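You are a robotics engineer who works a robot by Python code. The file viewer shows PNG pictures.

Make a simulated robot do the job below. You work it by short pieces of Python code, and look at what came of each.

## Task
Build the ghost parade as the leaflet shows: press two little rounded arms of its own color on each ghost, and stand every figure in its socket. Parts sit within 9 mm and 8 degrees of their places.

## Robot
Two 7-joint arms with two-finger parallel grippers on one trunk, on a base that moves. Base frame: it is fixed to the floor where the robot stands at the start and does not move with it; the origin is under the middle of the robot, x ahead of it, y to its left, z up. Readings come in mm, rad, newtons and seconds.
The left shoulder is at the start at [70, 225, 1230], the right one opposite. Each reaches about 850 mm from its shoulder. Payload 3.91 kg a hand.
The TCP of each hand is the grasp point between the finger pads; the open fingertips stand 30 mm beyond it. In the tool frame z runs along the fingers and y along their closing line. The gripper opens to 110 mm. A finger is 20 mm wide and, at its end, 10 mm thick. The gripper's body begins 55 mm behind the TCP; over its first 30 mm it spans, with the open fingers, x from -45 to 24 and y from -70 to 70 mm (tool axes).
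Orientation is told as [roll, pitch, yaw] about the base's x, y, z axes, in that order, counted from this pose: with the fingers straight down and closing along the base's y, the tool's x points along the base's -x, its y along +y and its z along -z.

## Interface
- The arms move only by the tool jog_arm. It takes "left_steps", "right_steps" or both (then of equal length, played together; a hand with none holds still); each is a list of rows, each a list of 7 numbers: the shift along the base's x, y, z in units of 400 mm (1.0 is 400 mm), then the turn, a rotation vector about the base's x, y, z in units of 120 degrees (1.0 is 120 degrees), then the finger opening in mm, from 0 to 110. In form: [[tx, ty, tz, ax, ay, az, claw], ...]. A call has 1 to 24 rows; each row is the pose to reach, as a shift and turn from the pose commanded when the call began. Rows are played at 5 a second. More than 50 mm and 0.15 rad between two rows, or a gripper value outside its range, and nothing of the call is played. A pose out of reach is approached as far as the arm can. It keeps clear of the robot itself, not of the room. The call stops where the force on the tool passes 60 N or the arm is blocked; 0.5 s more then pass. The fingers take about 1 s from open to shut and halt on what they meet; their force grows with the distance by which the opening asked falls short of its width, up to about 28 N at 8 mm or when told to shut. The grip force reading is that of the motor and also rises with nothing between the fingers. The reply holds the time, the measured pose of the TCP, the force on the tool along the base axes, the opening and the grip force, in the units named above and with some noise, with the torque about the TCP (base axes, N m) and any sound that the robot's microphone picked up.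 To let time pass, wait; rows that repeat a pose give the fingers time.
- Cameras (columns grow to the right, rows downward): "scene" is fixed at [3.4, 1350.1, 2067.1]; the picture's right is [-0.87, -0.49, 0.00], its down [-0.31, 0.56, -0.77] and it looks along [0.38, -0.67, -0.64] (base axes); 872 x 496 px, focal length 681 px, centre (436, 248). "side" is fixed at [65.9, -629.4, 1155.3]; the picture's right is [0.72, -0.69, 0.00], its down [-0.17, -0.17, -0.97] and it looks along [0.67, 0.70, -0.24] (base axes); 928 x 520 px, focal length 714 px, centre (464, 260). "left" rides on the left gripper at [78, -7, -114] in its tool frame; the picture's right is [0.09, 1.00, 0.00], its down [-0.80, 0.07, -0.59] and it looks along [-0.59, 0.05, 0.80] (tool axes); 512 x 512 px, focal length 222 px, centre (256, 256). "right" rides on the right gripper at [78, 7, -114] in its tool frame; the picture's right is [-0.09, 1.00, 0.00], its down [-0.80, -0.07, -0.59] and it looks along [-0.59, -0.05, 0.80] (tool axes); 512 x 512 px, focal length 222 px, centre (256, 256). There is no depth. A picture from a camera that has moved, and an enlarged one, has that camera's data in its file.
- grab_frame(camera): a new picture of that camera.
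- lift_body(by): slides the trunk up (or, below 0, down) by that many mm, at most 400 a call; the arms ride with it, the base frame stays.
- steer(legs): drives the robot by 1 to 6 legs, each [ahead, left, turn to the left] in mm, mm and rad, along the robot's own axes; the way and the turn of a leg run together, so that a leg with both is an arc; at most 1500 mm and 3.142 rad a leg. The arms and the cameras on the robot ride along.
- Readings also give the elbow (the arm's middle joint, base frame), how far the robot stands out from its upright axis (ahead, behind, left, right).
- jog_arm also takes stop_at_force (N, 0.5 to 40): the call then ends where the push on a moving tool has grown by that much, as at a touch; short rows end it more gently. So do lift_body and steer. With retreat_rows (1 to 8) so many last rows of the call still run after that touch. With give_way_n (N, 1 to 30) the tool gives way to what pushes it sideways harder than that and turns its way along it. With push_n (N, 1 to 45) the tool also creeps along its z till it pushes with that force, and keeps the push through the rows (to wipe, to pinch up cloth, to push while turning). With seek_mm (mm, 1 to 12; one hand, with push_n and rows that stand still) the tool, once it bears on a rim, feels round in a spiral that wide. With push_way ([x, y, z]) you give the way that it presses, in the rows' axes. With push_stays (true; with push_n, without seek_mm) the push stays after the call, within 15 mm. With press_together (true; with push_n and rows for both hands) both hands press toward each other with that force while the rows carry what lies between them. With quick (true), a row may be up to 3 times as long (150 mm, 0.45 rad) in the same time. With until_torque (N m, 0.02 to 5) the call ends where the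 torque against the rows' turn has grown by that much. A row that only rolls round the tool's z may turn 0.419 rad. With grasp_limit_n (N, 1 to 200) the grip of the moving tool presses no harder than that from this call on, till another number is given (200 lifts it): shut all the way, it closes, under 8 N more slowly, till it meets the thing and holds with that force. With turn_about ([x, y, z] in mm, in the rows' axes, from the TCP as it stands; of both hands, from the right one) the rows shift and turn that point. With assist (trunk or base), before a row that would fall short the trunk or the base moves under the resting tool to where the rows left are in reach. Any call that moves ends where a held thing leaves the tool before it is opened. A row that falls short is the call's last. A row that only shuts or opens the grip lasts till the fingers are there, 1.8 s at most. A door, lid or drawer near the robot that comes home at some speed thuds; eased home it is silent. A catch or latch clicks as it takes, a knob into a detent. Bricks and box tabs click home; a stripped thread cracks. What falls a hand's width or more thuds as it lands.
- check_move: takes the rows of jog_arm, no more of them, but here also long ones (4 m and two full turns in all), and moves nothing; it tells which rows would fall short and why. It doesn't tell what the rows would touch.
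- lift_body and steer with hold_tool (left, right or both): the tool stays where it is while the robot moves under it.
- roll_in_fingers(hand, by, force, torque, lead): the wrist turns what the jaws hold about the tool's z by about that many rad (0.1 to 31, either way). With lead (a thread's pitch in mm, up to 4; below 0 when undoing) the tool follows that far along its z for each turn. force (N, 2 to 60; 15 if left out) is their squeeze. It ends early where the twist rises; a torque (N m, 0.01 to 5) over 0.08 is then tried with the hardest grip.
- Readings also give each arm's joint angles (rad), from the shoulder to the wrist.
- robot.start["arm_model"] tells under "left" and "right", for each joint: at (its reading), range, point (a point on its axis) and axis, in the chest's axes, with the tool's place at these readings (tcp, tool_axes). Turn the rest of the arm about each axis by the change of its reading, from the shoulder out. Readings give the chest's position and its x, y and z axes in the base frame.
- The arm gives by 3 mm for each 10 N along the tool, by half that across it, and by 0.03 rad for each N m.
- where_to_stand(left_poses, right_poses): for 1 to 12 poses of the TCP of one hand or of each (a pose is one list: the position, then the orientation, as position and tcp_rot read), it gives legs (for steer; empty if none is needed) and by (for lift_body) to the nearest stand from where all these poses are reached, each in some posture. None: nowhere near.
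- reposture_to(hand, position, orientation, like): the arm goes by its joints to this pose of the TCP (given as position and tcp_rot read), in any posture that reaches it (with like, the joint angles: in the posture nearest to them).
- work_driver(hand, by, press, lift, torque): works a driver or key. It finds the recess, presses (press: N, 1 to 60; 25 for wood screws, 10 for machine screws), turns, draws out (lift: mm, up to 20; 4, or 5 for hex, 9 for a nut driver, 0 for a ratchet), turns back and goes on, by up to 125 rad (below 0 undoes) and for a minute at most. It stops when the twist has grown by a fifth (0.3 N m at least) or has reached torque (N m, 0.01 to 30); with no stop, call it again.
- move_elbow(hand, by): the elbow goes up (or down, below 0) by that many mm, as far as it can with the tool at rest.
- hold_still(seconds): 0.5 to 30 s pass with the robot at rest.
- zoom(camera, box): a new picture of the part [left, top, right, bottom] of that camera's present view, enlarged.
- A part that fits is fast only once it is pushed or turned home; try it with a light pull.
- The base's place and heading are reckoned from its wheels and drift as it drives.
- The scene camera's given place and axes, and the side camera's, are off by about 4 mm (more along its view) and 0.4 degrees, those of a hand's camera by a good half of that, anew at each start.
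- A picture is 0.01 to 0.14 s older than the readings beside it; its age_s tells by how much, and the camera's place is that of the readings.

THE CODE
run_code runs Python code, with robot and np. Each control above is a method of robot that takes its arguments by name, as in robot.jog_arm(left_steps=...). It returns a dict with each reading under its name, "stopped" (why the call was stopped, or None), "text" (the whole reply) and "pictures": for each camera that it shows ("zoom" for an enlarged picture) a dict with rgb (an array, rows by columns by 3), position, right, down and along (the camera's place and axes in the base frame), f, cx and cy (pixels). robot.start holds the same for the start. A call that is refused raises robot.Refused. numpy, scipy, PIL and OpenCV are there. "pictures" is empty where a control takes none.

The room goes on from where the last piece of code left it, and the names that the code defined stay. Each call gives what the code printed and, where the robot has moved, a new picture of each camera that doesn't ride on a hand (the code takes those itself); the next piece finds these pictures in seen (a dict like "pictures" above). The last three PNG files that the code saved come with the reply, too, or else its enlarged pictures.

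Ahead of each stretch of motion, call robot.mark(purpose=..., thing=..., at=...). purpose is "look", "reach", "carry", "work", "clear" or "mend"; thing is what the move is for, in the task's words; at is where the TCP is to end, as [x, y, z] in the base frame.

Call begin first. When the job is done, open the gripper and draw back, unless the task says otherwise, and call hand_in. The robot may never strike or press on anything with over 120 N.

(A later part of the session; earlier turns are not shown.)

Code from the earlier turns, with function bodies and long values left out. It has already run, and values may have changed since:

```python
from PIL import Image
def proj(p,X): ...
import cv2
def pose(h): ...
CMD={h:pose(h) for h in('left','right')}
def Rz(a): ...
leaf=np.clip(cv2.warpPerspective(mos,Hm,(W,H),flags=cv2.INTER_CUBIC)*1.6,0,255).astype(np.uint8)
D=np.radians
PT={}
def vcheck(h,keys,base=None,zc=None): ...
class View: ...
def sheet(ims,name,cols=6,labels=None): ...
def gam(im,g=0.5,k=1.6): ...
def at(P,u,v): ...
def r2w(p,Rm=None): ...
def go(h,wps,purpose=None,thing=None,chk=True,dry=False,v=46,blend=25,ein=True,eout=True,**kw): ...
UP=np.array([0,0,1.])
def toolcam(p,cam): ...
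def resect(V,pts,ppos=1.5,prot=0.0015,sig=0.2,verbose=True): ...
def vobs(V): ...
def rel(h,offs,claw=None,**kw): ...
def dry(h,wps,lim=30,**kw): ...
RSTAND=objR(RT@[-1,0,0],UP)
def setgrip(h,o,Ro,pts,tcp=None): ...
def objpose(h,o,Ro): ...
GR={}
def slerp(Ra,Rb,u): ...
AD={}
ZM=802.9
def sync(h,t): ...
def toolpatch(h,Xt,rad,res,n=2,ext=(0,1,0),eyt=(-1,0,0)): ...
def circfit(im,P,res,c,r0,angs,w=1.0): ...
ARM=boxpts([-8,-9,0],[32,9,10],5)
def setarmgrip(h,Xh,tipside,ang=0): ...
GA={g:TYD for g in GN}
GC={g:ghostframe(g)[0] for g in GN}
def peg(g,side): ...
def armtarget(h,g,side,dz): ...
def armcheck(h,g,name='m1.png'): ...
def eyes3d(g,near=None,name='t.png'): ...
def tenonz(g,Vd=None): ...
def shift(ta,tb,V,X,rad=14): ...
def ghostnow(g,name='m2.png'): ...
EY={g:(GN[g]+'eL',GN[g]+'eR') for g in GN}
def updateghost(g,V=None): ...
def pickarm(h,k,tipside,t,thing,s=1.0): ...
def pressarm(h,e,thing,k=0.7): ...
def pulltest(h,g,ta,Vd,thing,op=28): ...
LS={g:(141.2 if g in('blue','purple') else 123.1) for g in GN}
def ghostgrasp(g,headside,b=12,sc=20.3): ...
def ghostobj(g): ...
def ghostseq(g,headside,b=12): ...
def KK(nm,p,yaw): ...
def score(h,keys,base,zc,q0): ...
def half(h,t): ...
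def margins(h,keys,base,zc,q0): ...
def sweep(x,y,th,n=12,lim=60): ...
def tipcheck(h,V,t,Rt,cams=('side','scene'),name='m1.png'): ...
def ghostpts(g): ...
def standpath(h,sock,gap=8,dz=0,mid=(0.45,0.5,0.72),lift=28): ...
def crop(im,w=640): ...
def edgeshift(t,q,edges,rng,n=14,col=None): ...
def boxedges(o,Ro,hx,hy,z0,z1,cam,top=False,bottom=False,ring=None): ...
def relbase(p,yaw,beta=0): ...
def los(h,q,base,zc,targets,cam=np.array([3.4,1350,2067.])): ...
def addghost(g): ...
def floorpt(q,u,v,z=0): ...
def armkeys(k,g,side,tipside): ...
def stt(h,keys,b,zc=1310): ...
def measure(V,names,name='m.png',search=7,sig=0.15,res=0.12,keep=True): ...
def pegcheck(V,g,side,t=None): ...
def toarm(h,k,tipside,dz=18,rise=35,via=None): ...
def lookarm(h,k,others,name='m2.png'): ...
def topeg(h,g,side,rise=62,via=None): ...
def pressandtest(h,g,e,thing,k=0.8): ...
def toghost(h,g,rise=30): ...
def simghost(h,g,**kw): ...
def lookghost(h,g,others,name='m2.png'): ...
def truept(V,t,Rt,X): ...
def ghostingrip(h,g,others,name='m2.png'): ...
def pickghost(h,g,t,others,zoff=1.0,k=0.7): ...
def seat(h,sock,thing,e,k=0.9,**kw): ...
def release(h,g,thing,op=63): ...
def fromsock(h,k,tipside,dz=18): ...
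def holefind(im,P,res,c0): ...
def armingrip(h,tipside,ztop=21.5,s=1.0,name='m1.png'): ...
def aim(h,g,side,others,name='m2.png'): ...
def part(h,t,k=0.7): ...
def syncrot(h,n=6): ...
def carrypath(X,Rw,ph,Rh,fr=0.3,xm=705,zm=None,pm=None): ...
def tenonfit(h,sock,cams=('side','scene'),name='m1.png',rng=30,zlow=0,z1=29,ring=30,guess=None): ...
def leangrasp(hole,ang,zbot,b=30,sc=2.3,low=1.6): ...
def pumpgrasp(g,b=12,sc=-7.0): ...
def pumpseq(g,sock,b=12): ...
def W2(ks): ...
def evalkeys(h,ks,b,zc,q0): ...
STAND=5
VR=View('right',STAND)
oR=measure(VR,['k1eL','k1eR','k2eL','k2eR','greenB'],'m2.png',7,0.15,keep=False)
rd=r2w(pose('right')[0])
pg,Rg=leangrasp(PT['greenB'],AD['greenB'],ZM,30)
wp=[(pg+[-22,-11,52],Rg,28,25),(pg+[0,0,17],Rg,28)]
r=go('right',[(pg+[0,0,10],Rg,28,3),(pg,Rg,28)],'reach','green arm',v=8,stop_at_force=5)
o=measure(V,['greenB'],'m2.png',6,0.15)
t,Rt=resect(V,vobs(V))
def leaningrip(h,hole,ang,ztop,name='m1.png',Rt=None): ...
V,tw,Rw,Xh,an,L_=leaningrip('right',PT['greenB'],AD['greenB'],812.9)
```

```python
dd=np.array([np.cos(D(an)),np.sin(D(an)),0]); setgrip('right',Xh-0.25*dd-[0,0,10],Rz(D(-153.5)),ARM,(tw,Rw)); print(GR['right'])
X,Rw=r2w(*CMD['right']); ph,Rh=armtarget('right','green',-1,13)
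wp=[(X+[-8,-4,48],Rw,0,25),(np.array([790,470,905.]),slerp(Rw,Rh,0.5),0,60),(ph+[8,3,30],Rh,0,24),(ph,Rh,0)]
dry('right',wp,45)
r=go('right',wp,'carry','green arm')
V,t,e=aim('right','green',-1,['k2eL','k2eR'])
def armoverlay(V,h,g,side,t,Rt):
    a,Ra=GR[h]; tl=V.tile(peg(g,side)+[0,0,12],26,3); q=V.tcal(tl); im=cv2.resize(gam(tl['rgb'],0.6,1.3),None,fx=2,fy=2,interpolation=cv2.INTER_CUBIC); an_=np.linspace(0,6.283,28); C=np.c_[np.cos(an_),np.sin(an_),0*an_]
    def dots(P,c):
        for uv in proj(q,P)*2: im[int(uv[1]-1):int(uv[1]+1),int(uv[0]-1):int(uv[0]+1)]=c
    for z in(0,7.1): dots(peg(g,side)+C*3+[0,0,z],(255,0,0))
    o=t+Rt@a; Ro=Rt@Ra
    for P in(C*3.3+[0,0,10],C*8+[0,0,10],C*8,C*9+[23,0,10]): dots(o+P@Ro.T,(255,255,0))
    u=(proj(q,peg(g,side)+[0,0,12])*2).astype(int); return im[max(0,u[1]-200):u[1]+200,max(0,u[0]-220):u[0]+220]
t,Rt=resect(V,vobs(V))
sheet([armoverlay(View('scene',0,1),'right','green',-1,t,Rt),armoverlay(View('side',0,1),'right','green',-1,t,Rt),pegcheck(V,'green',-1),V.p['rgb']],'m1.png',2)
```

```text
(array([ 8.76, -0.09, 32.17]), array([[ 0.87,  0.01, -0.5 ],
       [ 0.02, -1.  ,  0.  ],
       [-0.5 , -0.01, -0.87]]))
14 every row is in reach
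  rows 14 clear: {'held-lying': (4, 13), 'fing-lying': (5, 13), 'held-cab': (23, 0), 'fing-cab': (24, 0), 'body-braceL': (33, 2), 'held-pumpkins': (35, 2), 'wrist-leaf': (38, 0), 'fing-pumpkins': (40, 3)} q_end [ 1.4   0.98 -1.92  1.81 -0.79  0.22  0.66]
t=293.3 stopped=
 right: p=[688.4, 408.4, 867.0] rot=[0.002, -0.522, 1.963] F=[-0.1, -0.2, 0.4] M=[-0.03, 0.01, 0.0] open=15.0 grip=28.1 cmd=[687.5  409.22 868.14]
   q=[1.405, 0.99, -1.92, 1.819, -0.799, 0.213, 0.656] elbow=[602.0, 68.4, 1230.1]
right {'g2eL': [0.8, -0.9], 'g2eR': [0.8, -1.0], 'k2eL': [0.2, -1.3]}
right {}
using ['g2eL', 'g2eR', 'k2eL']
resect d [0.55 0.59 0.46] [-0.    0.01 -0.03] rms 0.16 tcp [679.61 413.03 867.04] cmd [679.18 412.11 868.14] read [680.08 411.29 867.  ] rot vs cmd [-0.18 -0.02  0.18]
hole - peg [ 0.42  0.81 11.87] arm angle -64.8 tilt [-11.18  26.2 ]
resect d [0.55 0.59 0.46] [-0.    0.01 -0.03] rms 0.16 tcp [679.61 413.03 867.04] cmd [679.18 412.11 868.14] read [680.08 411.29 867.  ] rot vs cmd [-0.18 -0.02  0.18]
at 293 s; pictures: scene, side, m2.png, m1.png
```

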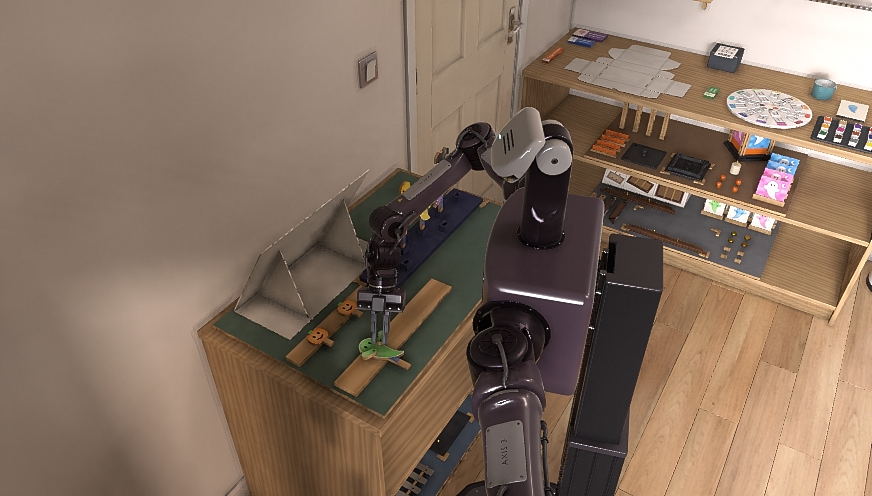

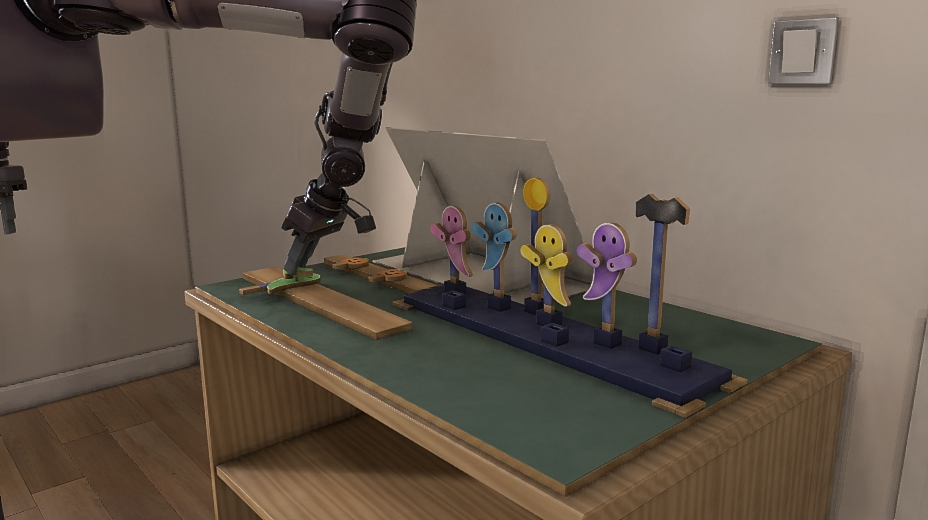

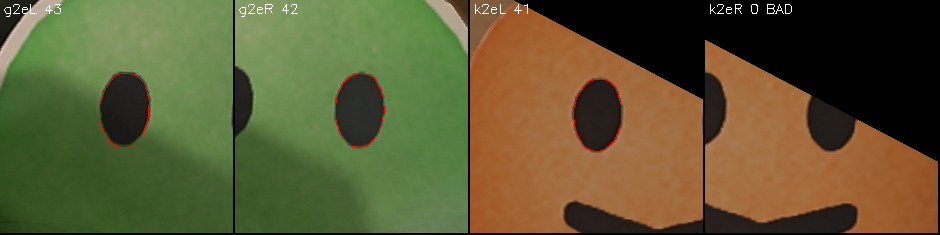

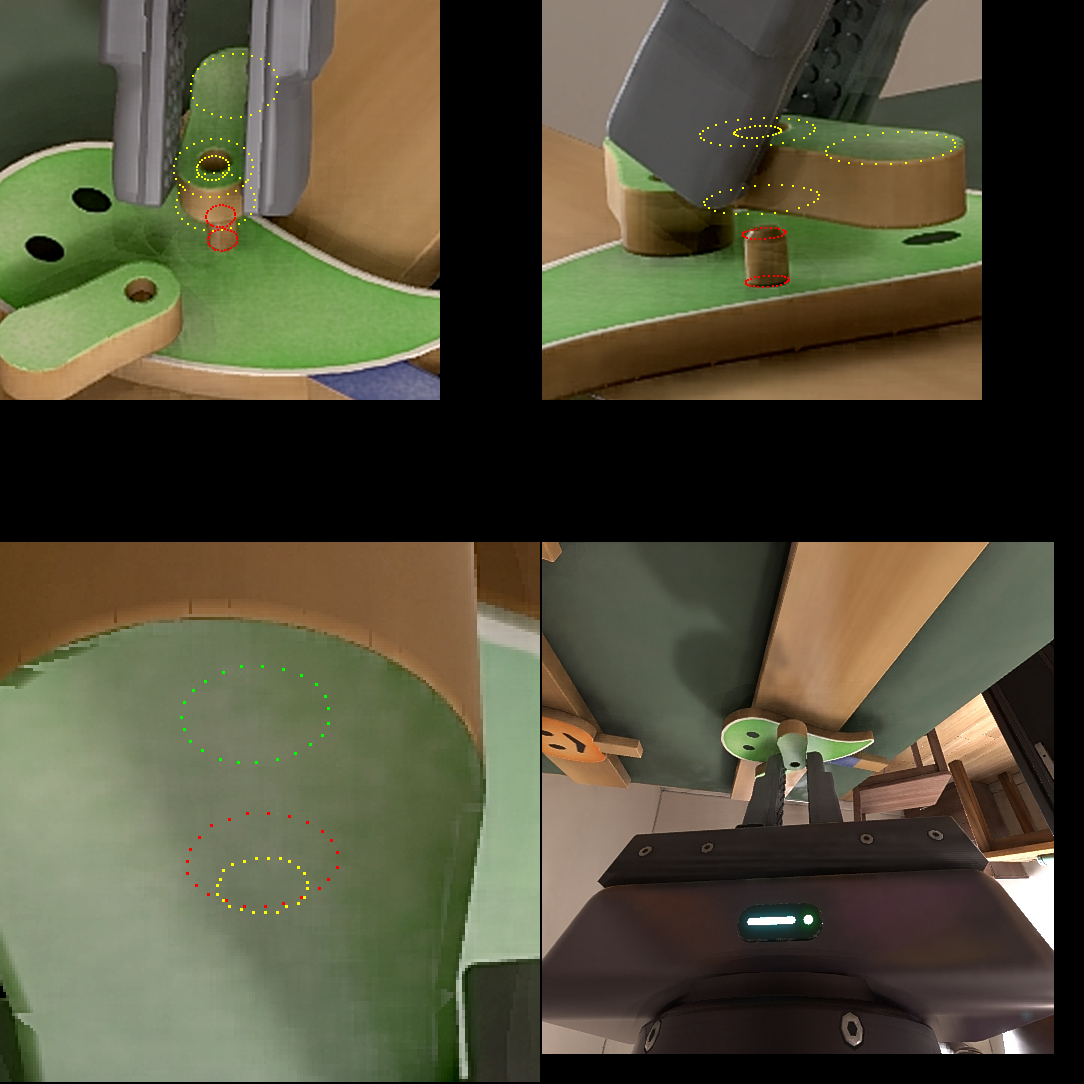

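```python
e=np.array([0.8,-0.2,11.9])
ok=pressandtest('right','green',e,'green arm'); print(ok)
```

```text
t=295.5 stopped=
 right: p=[686.8, 408.7, 854.9] rot=[-0.003, -0.523, 1.962] F=[-1.8, -0.9, 8.6] M=[0.03, -0.03, -0.01] open=15.0 grip=28.0 cmd=[686.86 409.38 851.24]
   q=[1.375, 0.979, -1.925, 1.794, -0.771, 0.206, 0.639] elbow=[602.3, 69.2, 1225.1]
  EXTRA: ['heard: snap']
went down 12.2 of 11.9
pull: tenon moved (right, up) [0.6 2.8] F [-0.2, 0.2, -0.5]
set down F [-0.9, -0.3, -0.4]
True
at 298 s; pictures: scene, side, m1.png
```

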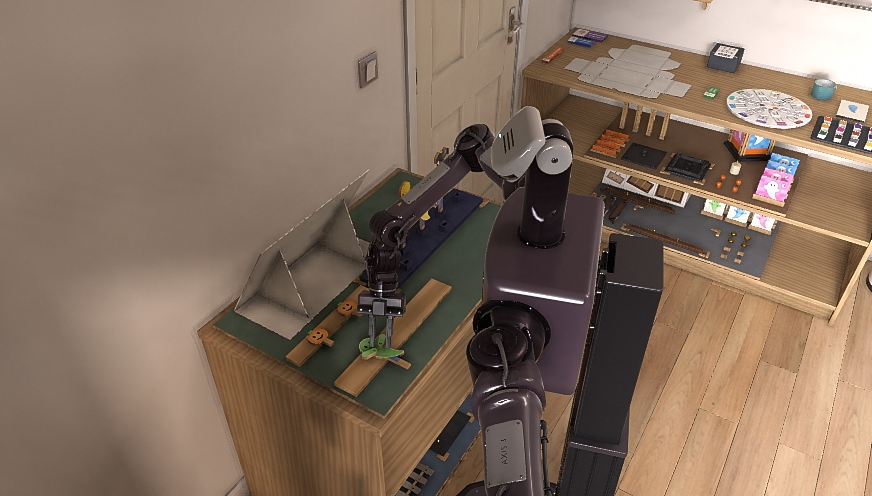

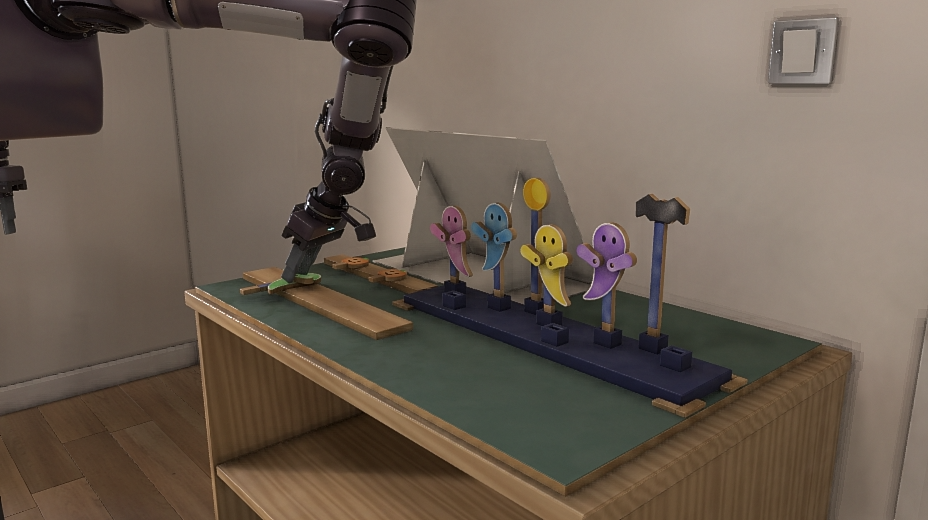

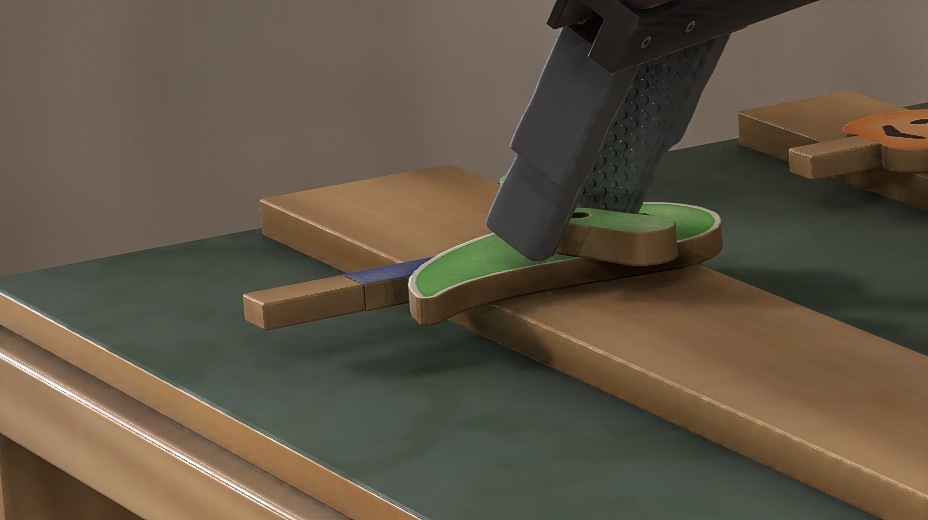

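```python
Rm,d=syncrot('right'); simghost('right','green',xm=680)
```

```text
rot read - cmd [-0.17  0.06  0.06]
  rows 18 clear: {'fing-lying': (-15, 17), 'fing-cab': (11, 17)} q_end [ 1.33  0.54 -1.75  1.42 -1.32  0.04  2.76]
  rows 20 clear: {'held-Sgreen': (-8, 19), 'held-plate': (0, 19), 'held-purplearms': (1, 18), 'held-purplebody': (4, 19), 'fing-lying': (5, 0), 'held-lying': (6, 0), 'held-batstick': (18, 18), 'held-bathead': (18, 18), 'held-Sbat': (19, 19), 'held-cab': (19, 19), 'fing-bathead': (21, 18), 'fing-batstick': (25, 19), 'held-purplehead': (26, 19), 'fing-purplearms': (26, 19), 'fing-purplebody': (30, 19)} q_end [ 2.4   2.16 -2.56  1.02  0.01  0.57  1.14]
[713. 431. 868.] tenon [583. 439. 842.] [ 1.36  0.56 -1.73  1.47 -1.36  0.05  2.79] 0.0
[707. 361. 905.] tenon [580. 369. 867.] [ 1.43  0.84 -1.71  1.75 -1.38 -0.02  2.79] 0.001
[699. 272. 919.] tenon [577. 279. 868.] [ 1.46  1.16 -1.73  1.96 -1.35 -0.12  2.67] 0.0
[692. 183. 934.] tenon [576. 190. 869.] [ 1.49  1.49 -1.74  2.07 -1.29 -0.2   2.43] 0.0
[684.  94. 948.] tenon [576. 100. 871.] [ 1.5   1.8  -1.73  2.08 -1.18 -0.21  2.12] 0.0
[685.   5. 962.] tenon [594.  10. 865.] [ 1.51  2.07 -1.76  2.02 -0.94 -0.16  1.76] 0.0
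[693. -84. 975.] tenon [632. -80. 857.] [ 1.57  2.24 -1.86  1.86 -0.61 -0.01  1.45] 0.0
[ 702. -172.  988.] tenon [ 675. -170.  858.] [ 1.7   2.27 -1.99  1.59 -0.35  0.25  1.28] 0.0
[ 733. -226.  994.] tenon [ 742. -227.  862.] [ 1.96  2.2  -2.21  1.28 -0.1   0.48  1.23] 0.0
[ 779. -226.  965.] tenon [ 805. -227.  835.] [ 2.32  2.13 -2.53  1.06  0.06  0.55  1.21] 0.0
every row is in reach
at 298 s; pictures: scene, side
```

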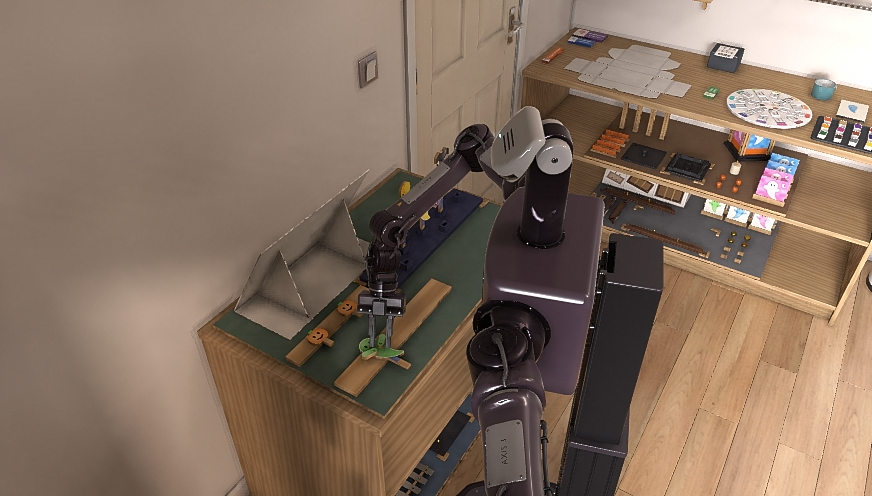

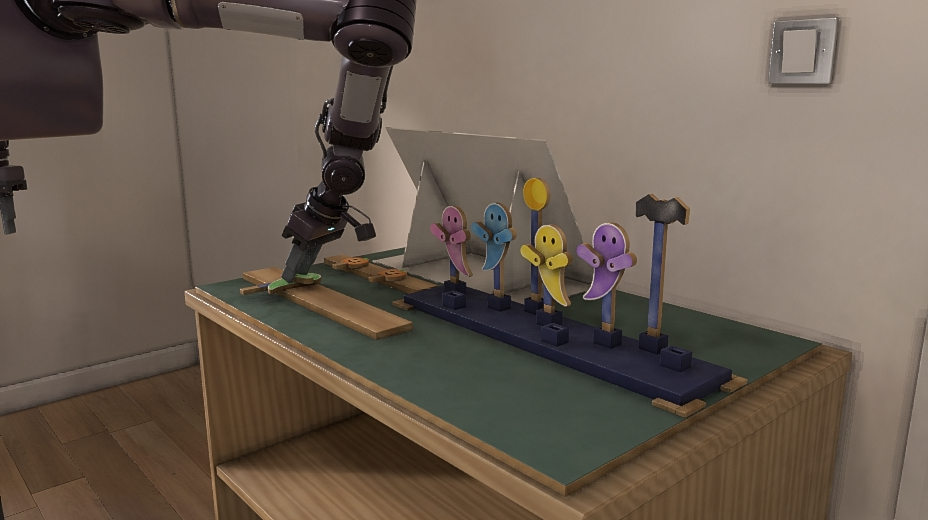

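```python
wp=toghost('right','green'); r=go('right',wp,'reach','green ghost')
updateghost('green')
def lookown(h,g,name='m2.png'):
    V=View(h,STAND); o=measure(V,list(EY[g]),name,5,0.1); t,Rt=resect(V,vobs(V),ppos=1.0); return V,t,Rt,o
V,t,Rt,o=lookown('right','green')
pg,Rg=ghostgrasp('green',False); print('target',pg-Rg[:,2]*24)
tipcheck('right',V,t,Rt,name='m1.png')
```

```text
t=302.0 stopped=
 right: p=[726.8, 427.5, 868.6] rot=[0.002, 0.211, -0.065] F=[0.2, -0.5, -0.5] M=[0.0, 0.02, 0.02] open=66.0 grip=0.0 cmd=[726.4  427.93 868.82]
   q=[1.461, 0.564, -1.868, 1.503, -1.271, 0.131, 2.824] elbow=[661.8, 181.8, 1231.7]
scene {'g2eL': [0.4, -1.2], 'g2eR': [0.3, -1.3]}
moved [ 0.36 -1.26 -0.  ]
green [706.25 430.47 822.9 ] eyes angle -3.06 stick angle -3.54
right {'g3eL': [0.1, 0.8], 'g3eR': [0.2, 0.8]}
resect d [-0.75 -0.03 -0.02] [ 0.   -0.02 -0.  ] rms 0.05 tcp [717.5 430.9 867.1] cmd [717.97 431.03 868.82] read [718.37 430.6  868.6 ] rot vs cmd [ 0.17  0.06 -0.11]
target [718.33 429.72 868.82]
at 302 s; pictures: scene, side, t.png, m2.png, m1.png
```

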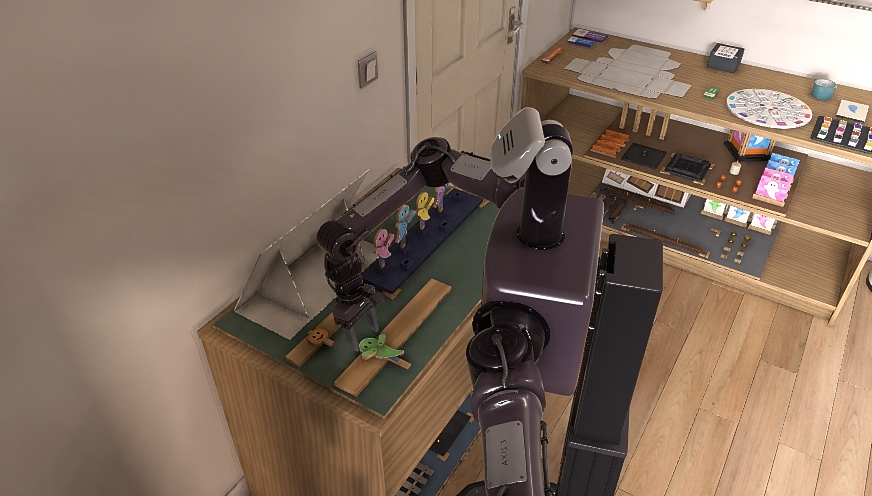

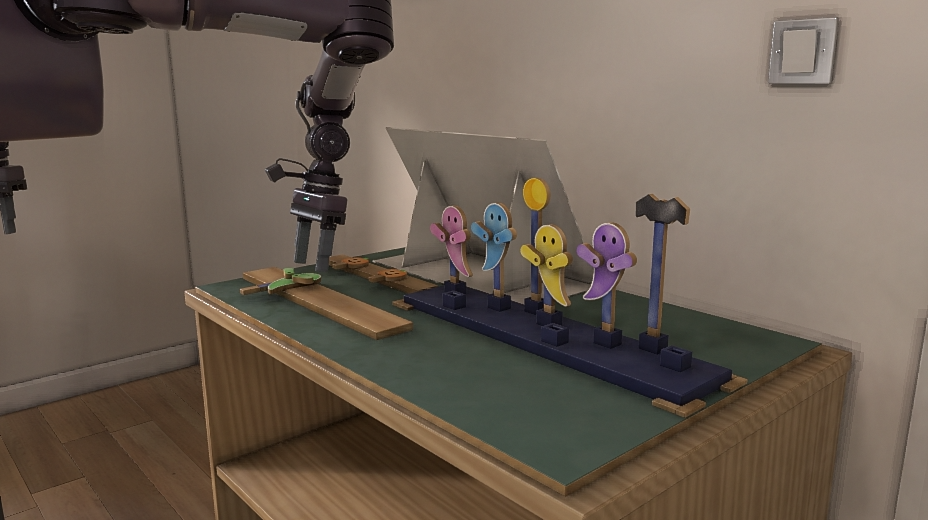

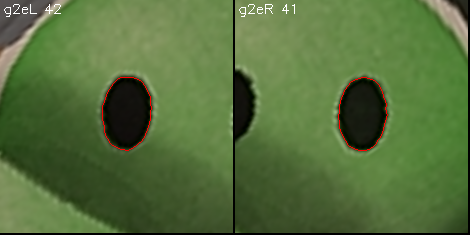

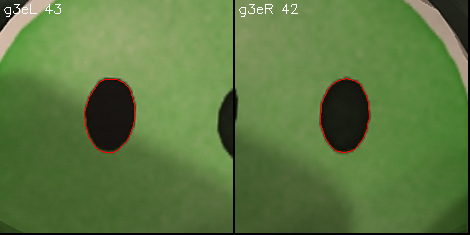

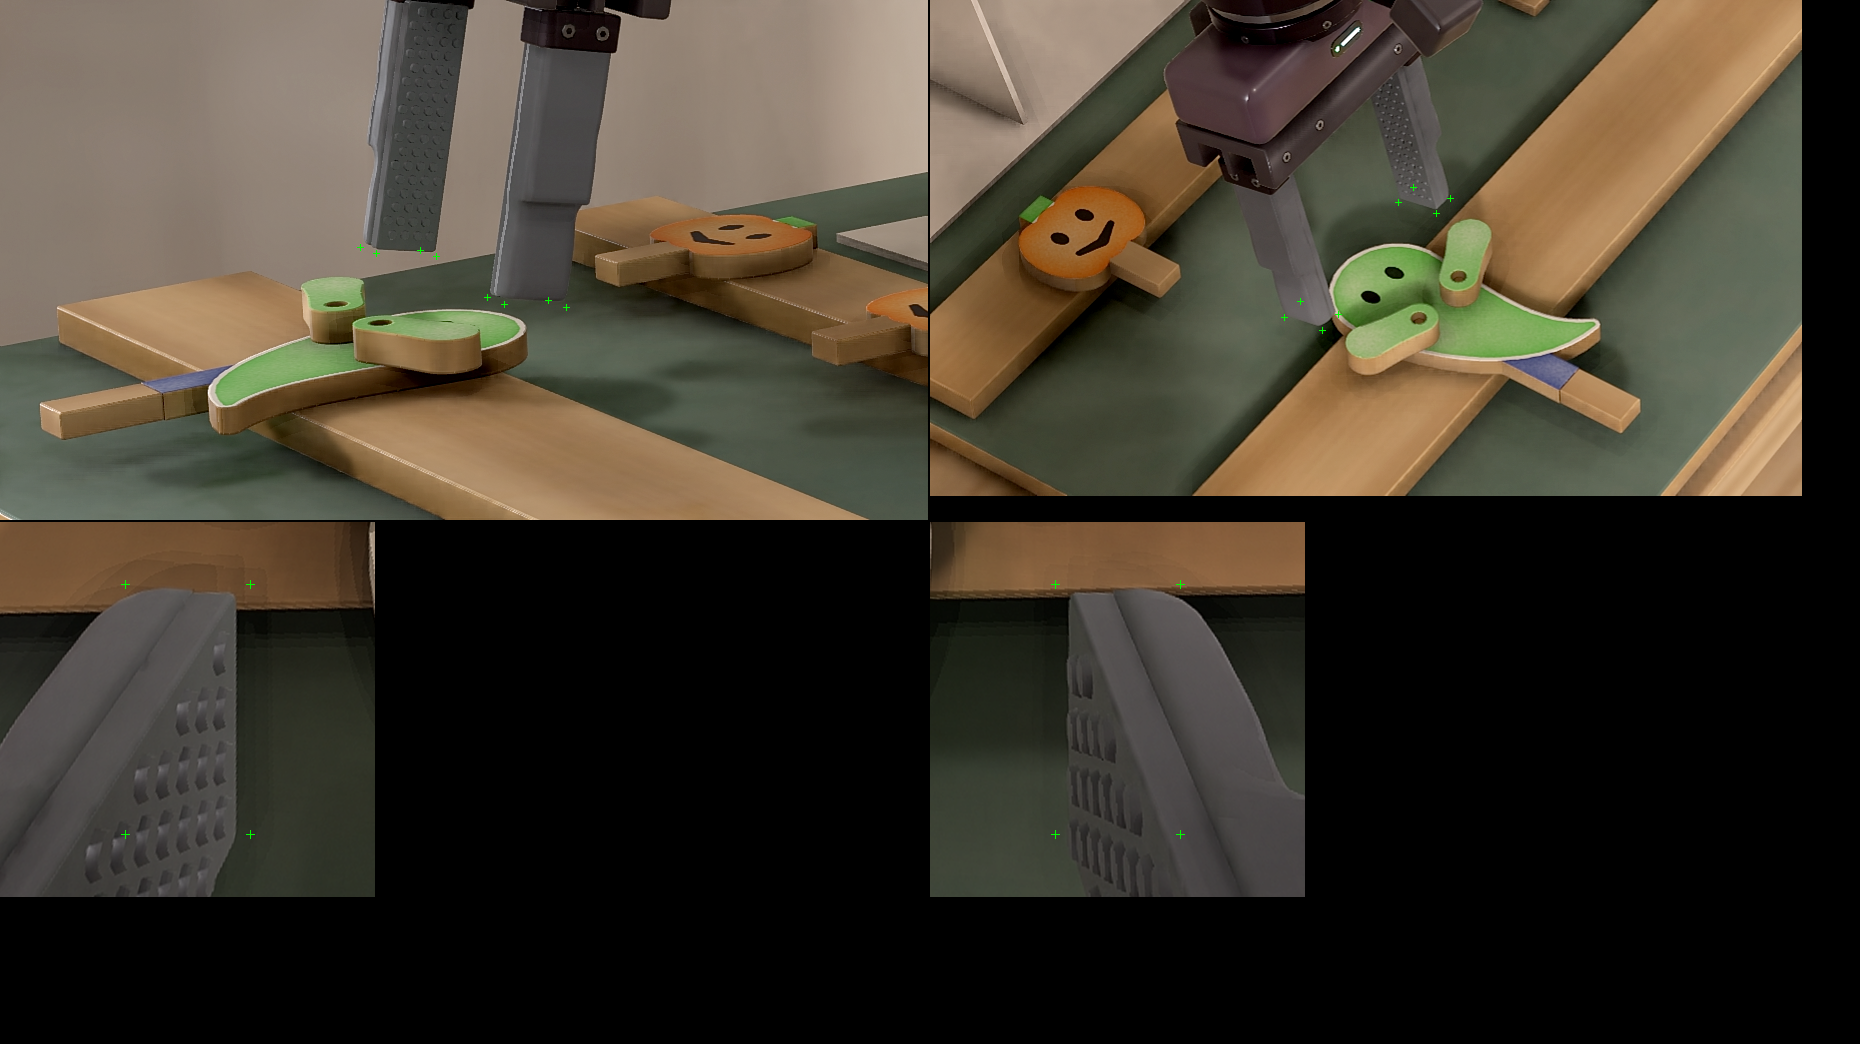

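```python
def viewtcp(V):
    q=V.cal(); qt=toolcam(V.p,V.cam); Rw=np.array([q['right'],q['down'],q['along']]).T@np.array([qt['right'],qt['down'],qt['along']]); return q['position']-Rw@qt['position'],Rw
err=t+[0,0,1.0]-r2w(CMD['right'][0]); tg=pg-0.7*err+[0.3,0,0.2]
r=go('right',[(tg-Rg[:,2]*12,Rg,64,3),(tg,Rg,62)],'reach','green ghost',v=9,stop_at_force=6)
V,t,Rt,o=lookown('right','green'); d=pg-t-[0,0,1]; print('left to go',d)
assert not r['stopped'] and np.abs(d).max()<3
rel('right',[[max(d[0],0)*0.7,d[1]*0.8,0]],0)
V=View('right',STAND); o=measure(V,list(EY['green']),'m2.png',5,keep=False); tw,Rw=viewtcp(V); tw2=tw+[0,0,t[2]-tw[2]]
T=lambda X:truept(V,tw2,Rw,X); a_,b_=T(o[EY['green'][0]]),T(o[EY['green'][1]]); c=(a_+b_)/2; v=a_-b_; ang=np.degrees(np.arctan2(-v[0],v[1]))
Rg_=Rz(D(GA['green'])); im,P=V.patch((o[EY['green'][0]]+o[EY['green'][1]])/2+Rg_@[-(LS['green']-35),0,0],14,0.1,Rg_@[0,-1,0],Rg_@[-1,0,0],n=2); f=im.astype(float); pr=(f[120:165,:,2]-f[120:165,:,0]).mean(0)
gr=np.gradient(cv2.GaussianBlur(pr.reshape(-1,1),(0,0),2).ravel()); l=30+gr[30:110].argmax(); rr=170+gr[170:250].argmin(); u=c-T(at(P,(l+rr)/2+0.5,142)); a2=np.degrees(np.arctan2(u[1],u[0])); print(c-GC['green'],ang,a2,(rr-l)/10)
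GC['green']=c; GA['green']=(2*a2+ang)/3; o_,Ro_=ghostobj('green'); setgrip('right',o_,Ro_,ghostpts('green'),(tw2,Rw)); print(GR['right'])
sheet([im,V.p['rgb']],'m1.png',2)
X,Rw=r2w(*CMD['right']); ph,Rh=objpose('right',PT['Sgreen']+[0,0,9],RSTAND)
wp=carrypath(X,Rw,ph,Rh,xm=680); dry('right',wp+[(ph-[0,0,30],Rh,0)],20)
```

```text
t=303.4 stopped=
 right: p=[723.3, 424.3, 845.0] rot=[0.0, 0.206, -0.063] F=[-0.5, -0.6, -0.5] M=[0.02, 0.02, 0.0] open=61.7 grip=0.0 cmd=[722.4  427.04 846.05]
   q=[1.419, 0.559, -1.88, 1.482, -1.234, 0.099, 2.812] elbow=[656.2, 183.0, 1220.5]
right {'g3eL': [0.5, -0.3], 'g3eR': [0.5, -0.4]}
resect d [ 0.26 -0.49  0.  ] [0.01 0.01 0.  ] rms 0.08 tcp [714.03 429.19 845.58] cmd [713.98 430.12 846.05] read [714.89 427.38 845.  ] rot vs cmd [ 0.   -0.24  0.13]
left to go [-0.68  0.84 -1.23]
t=304.8 stopped=
 right: p=[724.5, 426.2, 845.9] rot=[0.006, 0.214, -0.064] F=[-0.7, -0.4, 0.6] M=[0.0, -0.01, 0.02] open=50.6 grip=27.4 cmd=[722.4  427.72 846.05]
   q=[1.417, 0.555, -1.878, 1.473, -1.236, 0.106, 2.805] elbow=[659.1, 183.9, 1218.2]
right {'g3eL': [1.1, 0.2], 'g3eR': [1.0, 0.2]}
[ 1.19  0.19 -0.  ] -3.315708290592992 -3.7046841060195765 14.0
(array([122.55,   0.62,  53.76]), array([[ 0.21,  0.01, -0.98],
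       [ 0.01, -1.  , -0.  ],
       [-0.98, -0.  , -0.21]]))
20 every row is in reach
  rows 20 clear: {'held-Sgreen': (-8, 19), 'held-plate': (-1, 19), 'held-purplearms': (1, 18), 'held-purplebody': (4, 19), 'fing-lying': (5, 0), 'held-lying': (5, 0), 'fing-purplearms': (16, 18), 'held-batstick': (18, 18), 'held-bathead': (18, 18), 'held-cab': (18, 19), 'held-Sbat': (18, 19), 'fing-batstick': (19, 19), 'fing-purplebody': (19, 19)} q_end [ 2.47  2.2  -2.48  1.   -0.16  0.58  0.99]
at 305 s; pictures: scene, side, m2.png, m1.png
```

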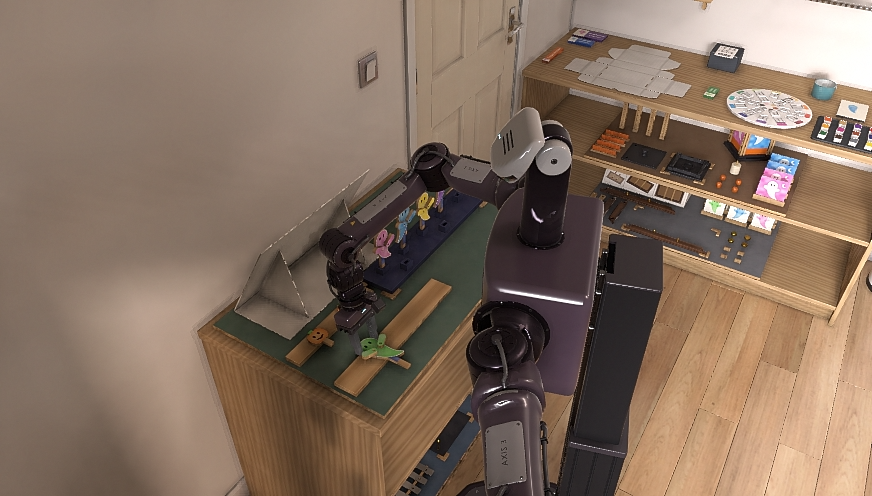

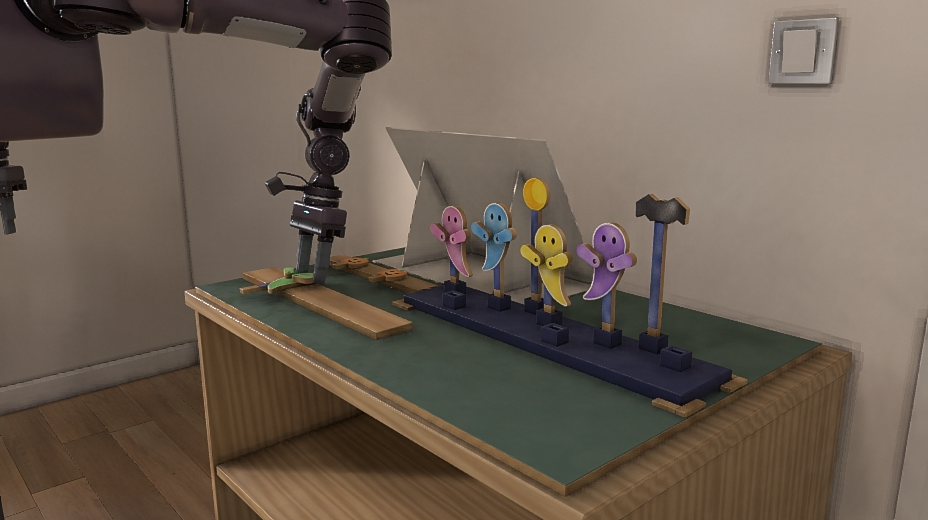

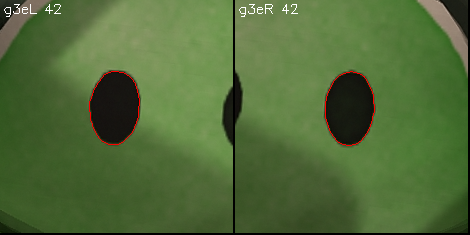

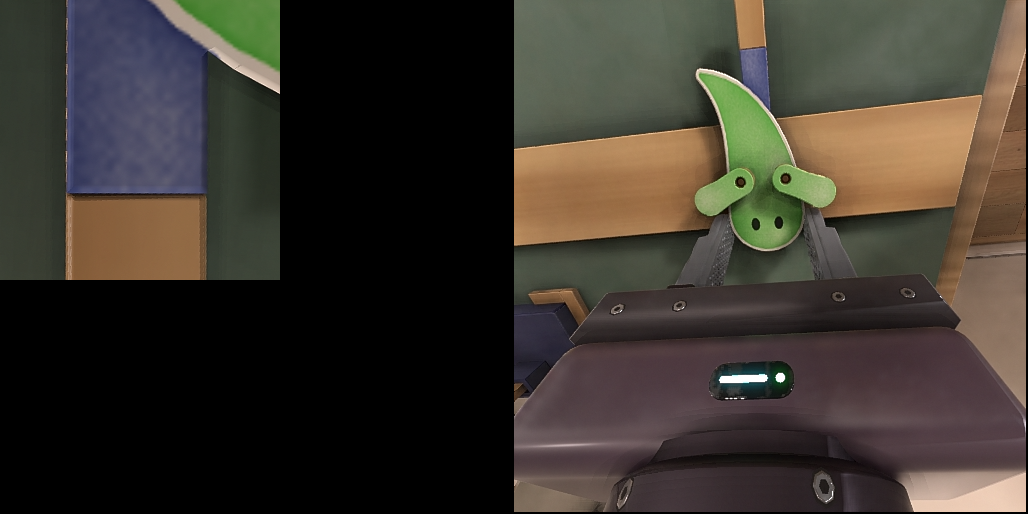

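```python
r=go('right',wp,'carry','green ghost')
e=tenonfit('right','Sgreen')
Image.fromarray(View('right',STAND).p['rgb']).save('m2.png')
```

```text
t=309.9 stopped=
 right: p=[783.9, -230.4, 979.4] rot=[-0.017, -1.357, -0.03] F=[0.0, 0.3, -0.5] M=[0.02, 0.02, 0.03] open=50.6 grip=27.5 cmd=[ 783.37 -229.48  981.14]
   q=[2.368, 2.197, -2.377, 1.089, -0.175, 0.539, 1.026] elbow=[328.0, -13.4, 1138.2]
side tenon [-0.5  -6.25] socket [-0.5  0. ]
scene tenon [ 0.5  -2.25] socket [1. 1.]
shift [0.08 0.09 1.35] res px [ 0.3 -0.4  0.3  1.2] tenon end - socket [ 0.31 -0.4   8.69]
at 310 s; pictures: scene, side, m1.png, m2.png
```

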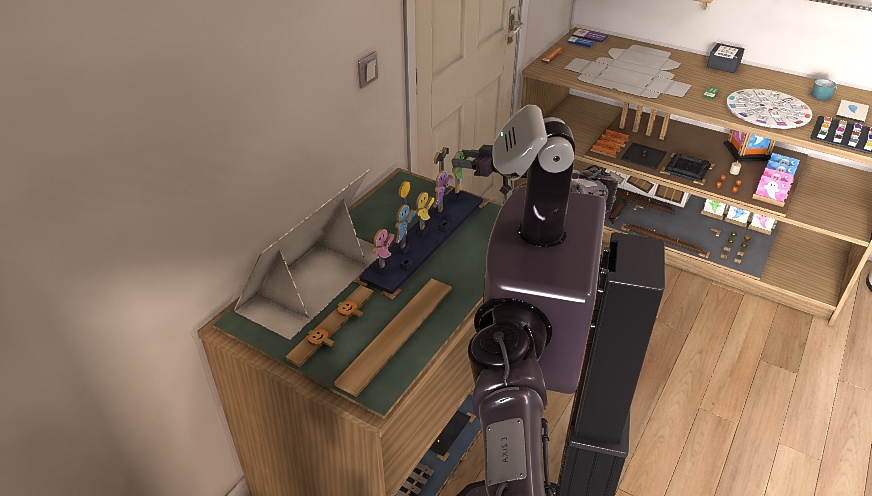

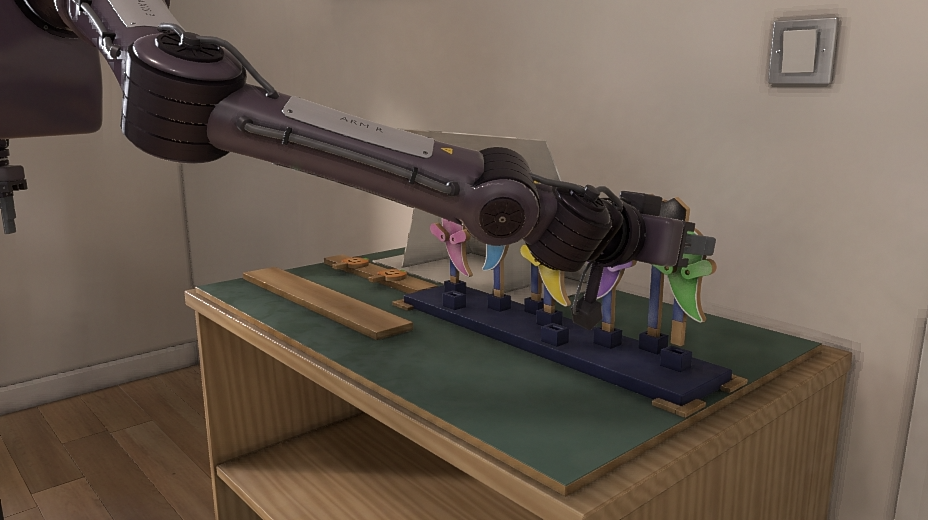

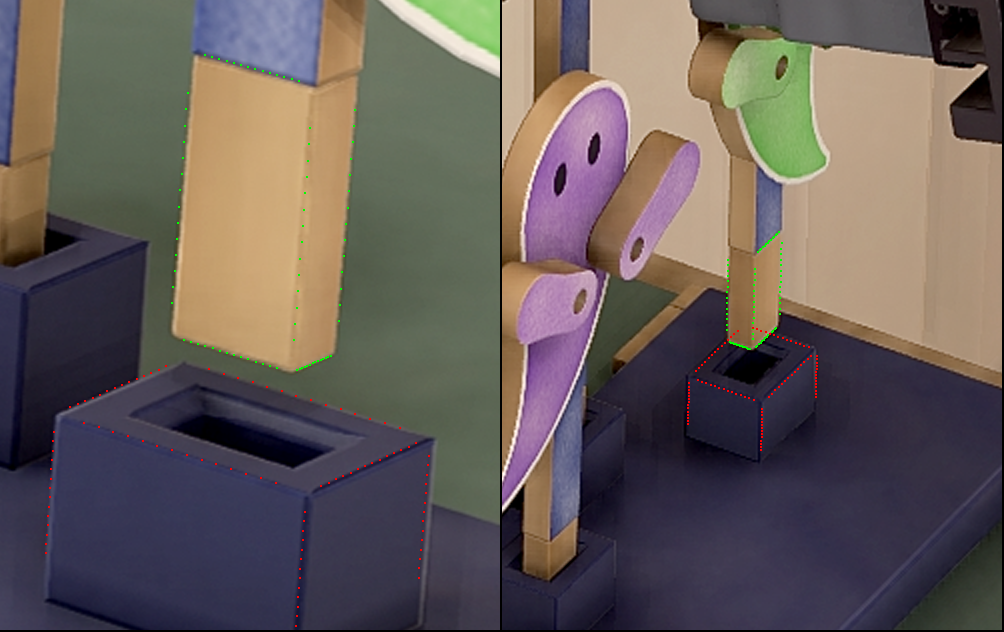

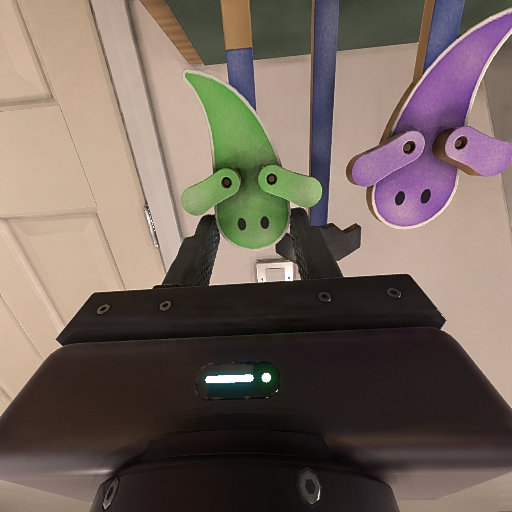

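```python
print(vcheck('right',[('',CMD['right'][0]-[0,0,z],CMD['right'][1]) for z in(10,20,35)]))
z=seat('right','Sgreen','green ghost',e,rng=16)
```

```text
every row is in reach
t=313.1 stopped=stopped in row 12 (right hand): the force on the tool changed by as much as was asked; the commanded pose now 
 right: p=[785.6, -229.9, 950.8] rot=[-0.034, -1.365, -0.014] F=[0.0, -1.1, 1.8] M=[-0.12, -0.06, -0.01] open=50.6 grip=27.3 cmd=[ 783.13 -229.16  951.41]
   q=[2.496, 2.22, -2.445, 0.998, -0.216, 0.572, 0.929] elbow=[342.1, -5.0, 1123.5]
depth 21.0
paint edge 9.95
at 313 s; pictures: scene, side, m2.png
```

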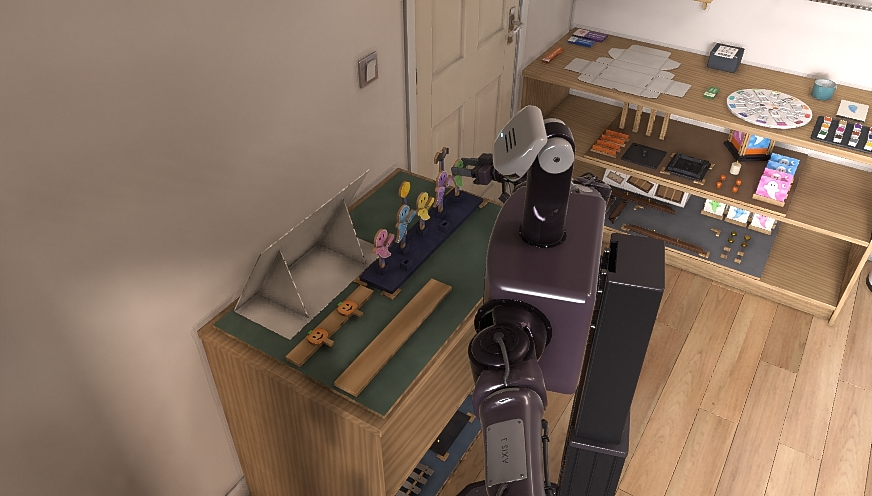

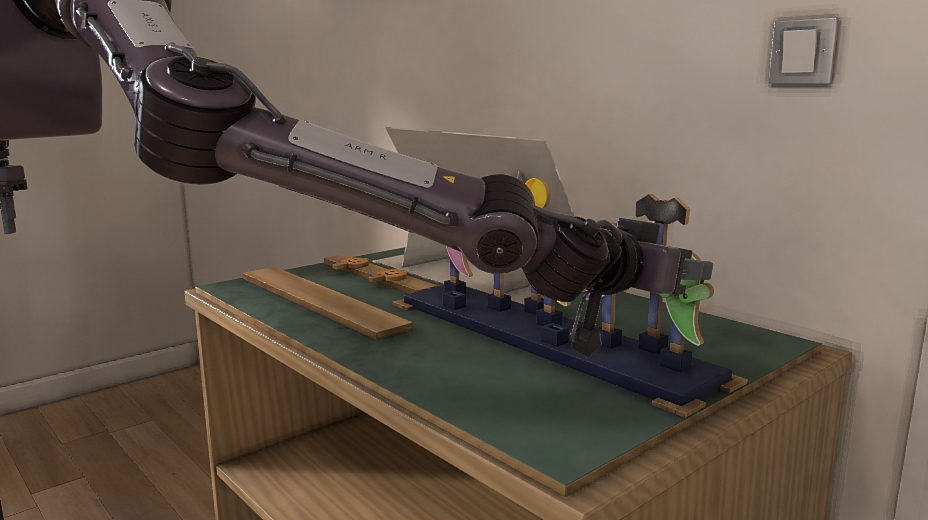

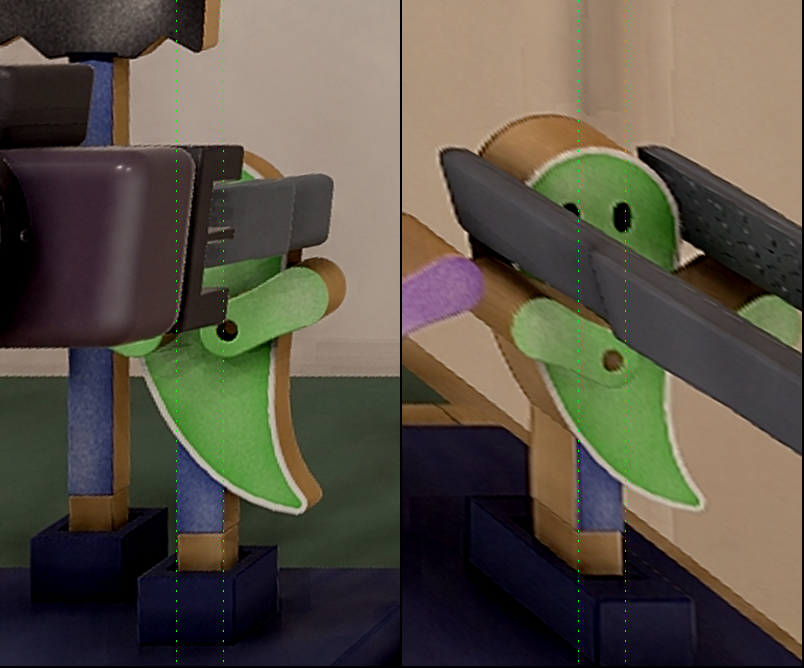

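```python
Vs=View('scene',0,1); o=measure(Vs,['k1eL','k1eR','k2eL','k2eR'],'t.png',6,keep=False); ims=[]
for g in('k1','k2'):
    Rg_=Rz(D(GA[g])); im,P=Vs.patch(GC[g]+Rg_@[-10,0,0],50,0.16,Rg_@[0,-1,0],Rg_@[-1,0,0],n=3); im=gam(im,0.8,1.1).copy(); n=im.shape[0]
    for s in range(-50,41,10):
        y=int(n/2-(s+10)/0.16); cv2.line(im,(0,y),(12,y),(255,255,255),1); cv2.putText(im,str(s),(14,y+4),0,0.4,(255,255,255),1)
    for s in range(-40,41,10):
        x=int(n/2+s/0.16); cv2.line(im,(x,0),(x,12),(255,255,255),1); cv2.putText(im,str(s),(x-8,24),0,0.4,(255,255,255),1)
    ims.append(im)
sheet(ims,'m1.png',2); print(type(leaf),np.array(leaf).shape); Image.fromarray(np.array(leaf)).save('m2.png')
```

```text
scene {'k1eL': [-0.0, 0.1], 'k1eR': [-0.0, 0.1], 'k2eL': [0.0, 0.1], 'k2eR': [0.0, 0.1]}
<class 'numpy.ndarray'> (1485, 2100, 3)
at 313 s; pictures: t.png, m1.png
```

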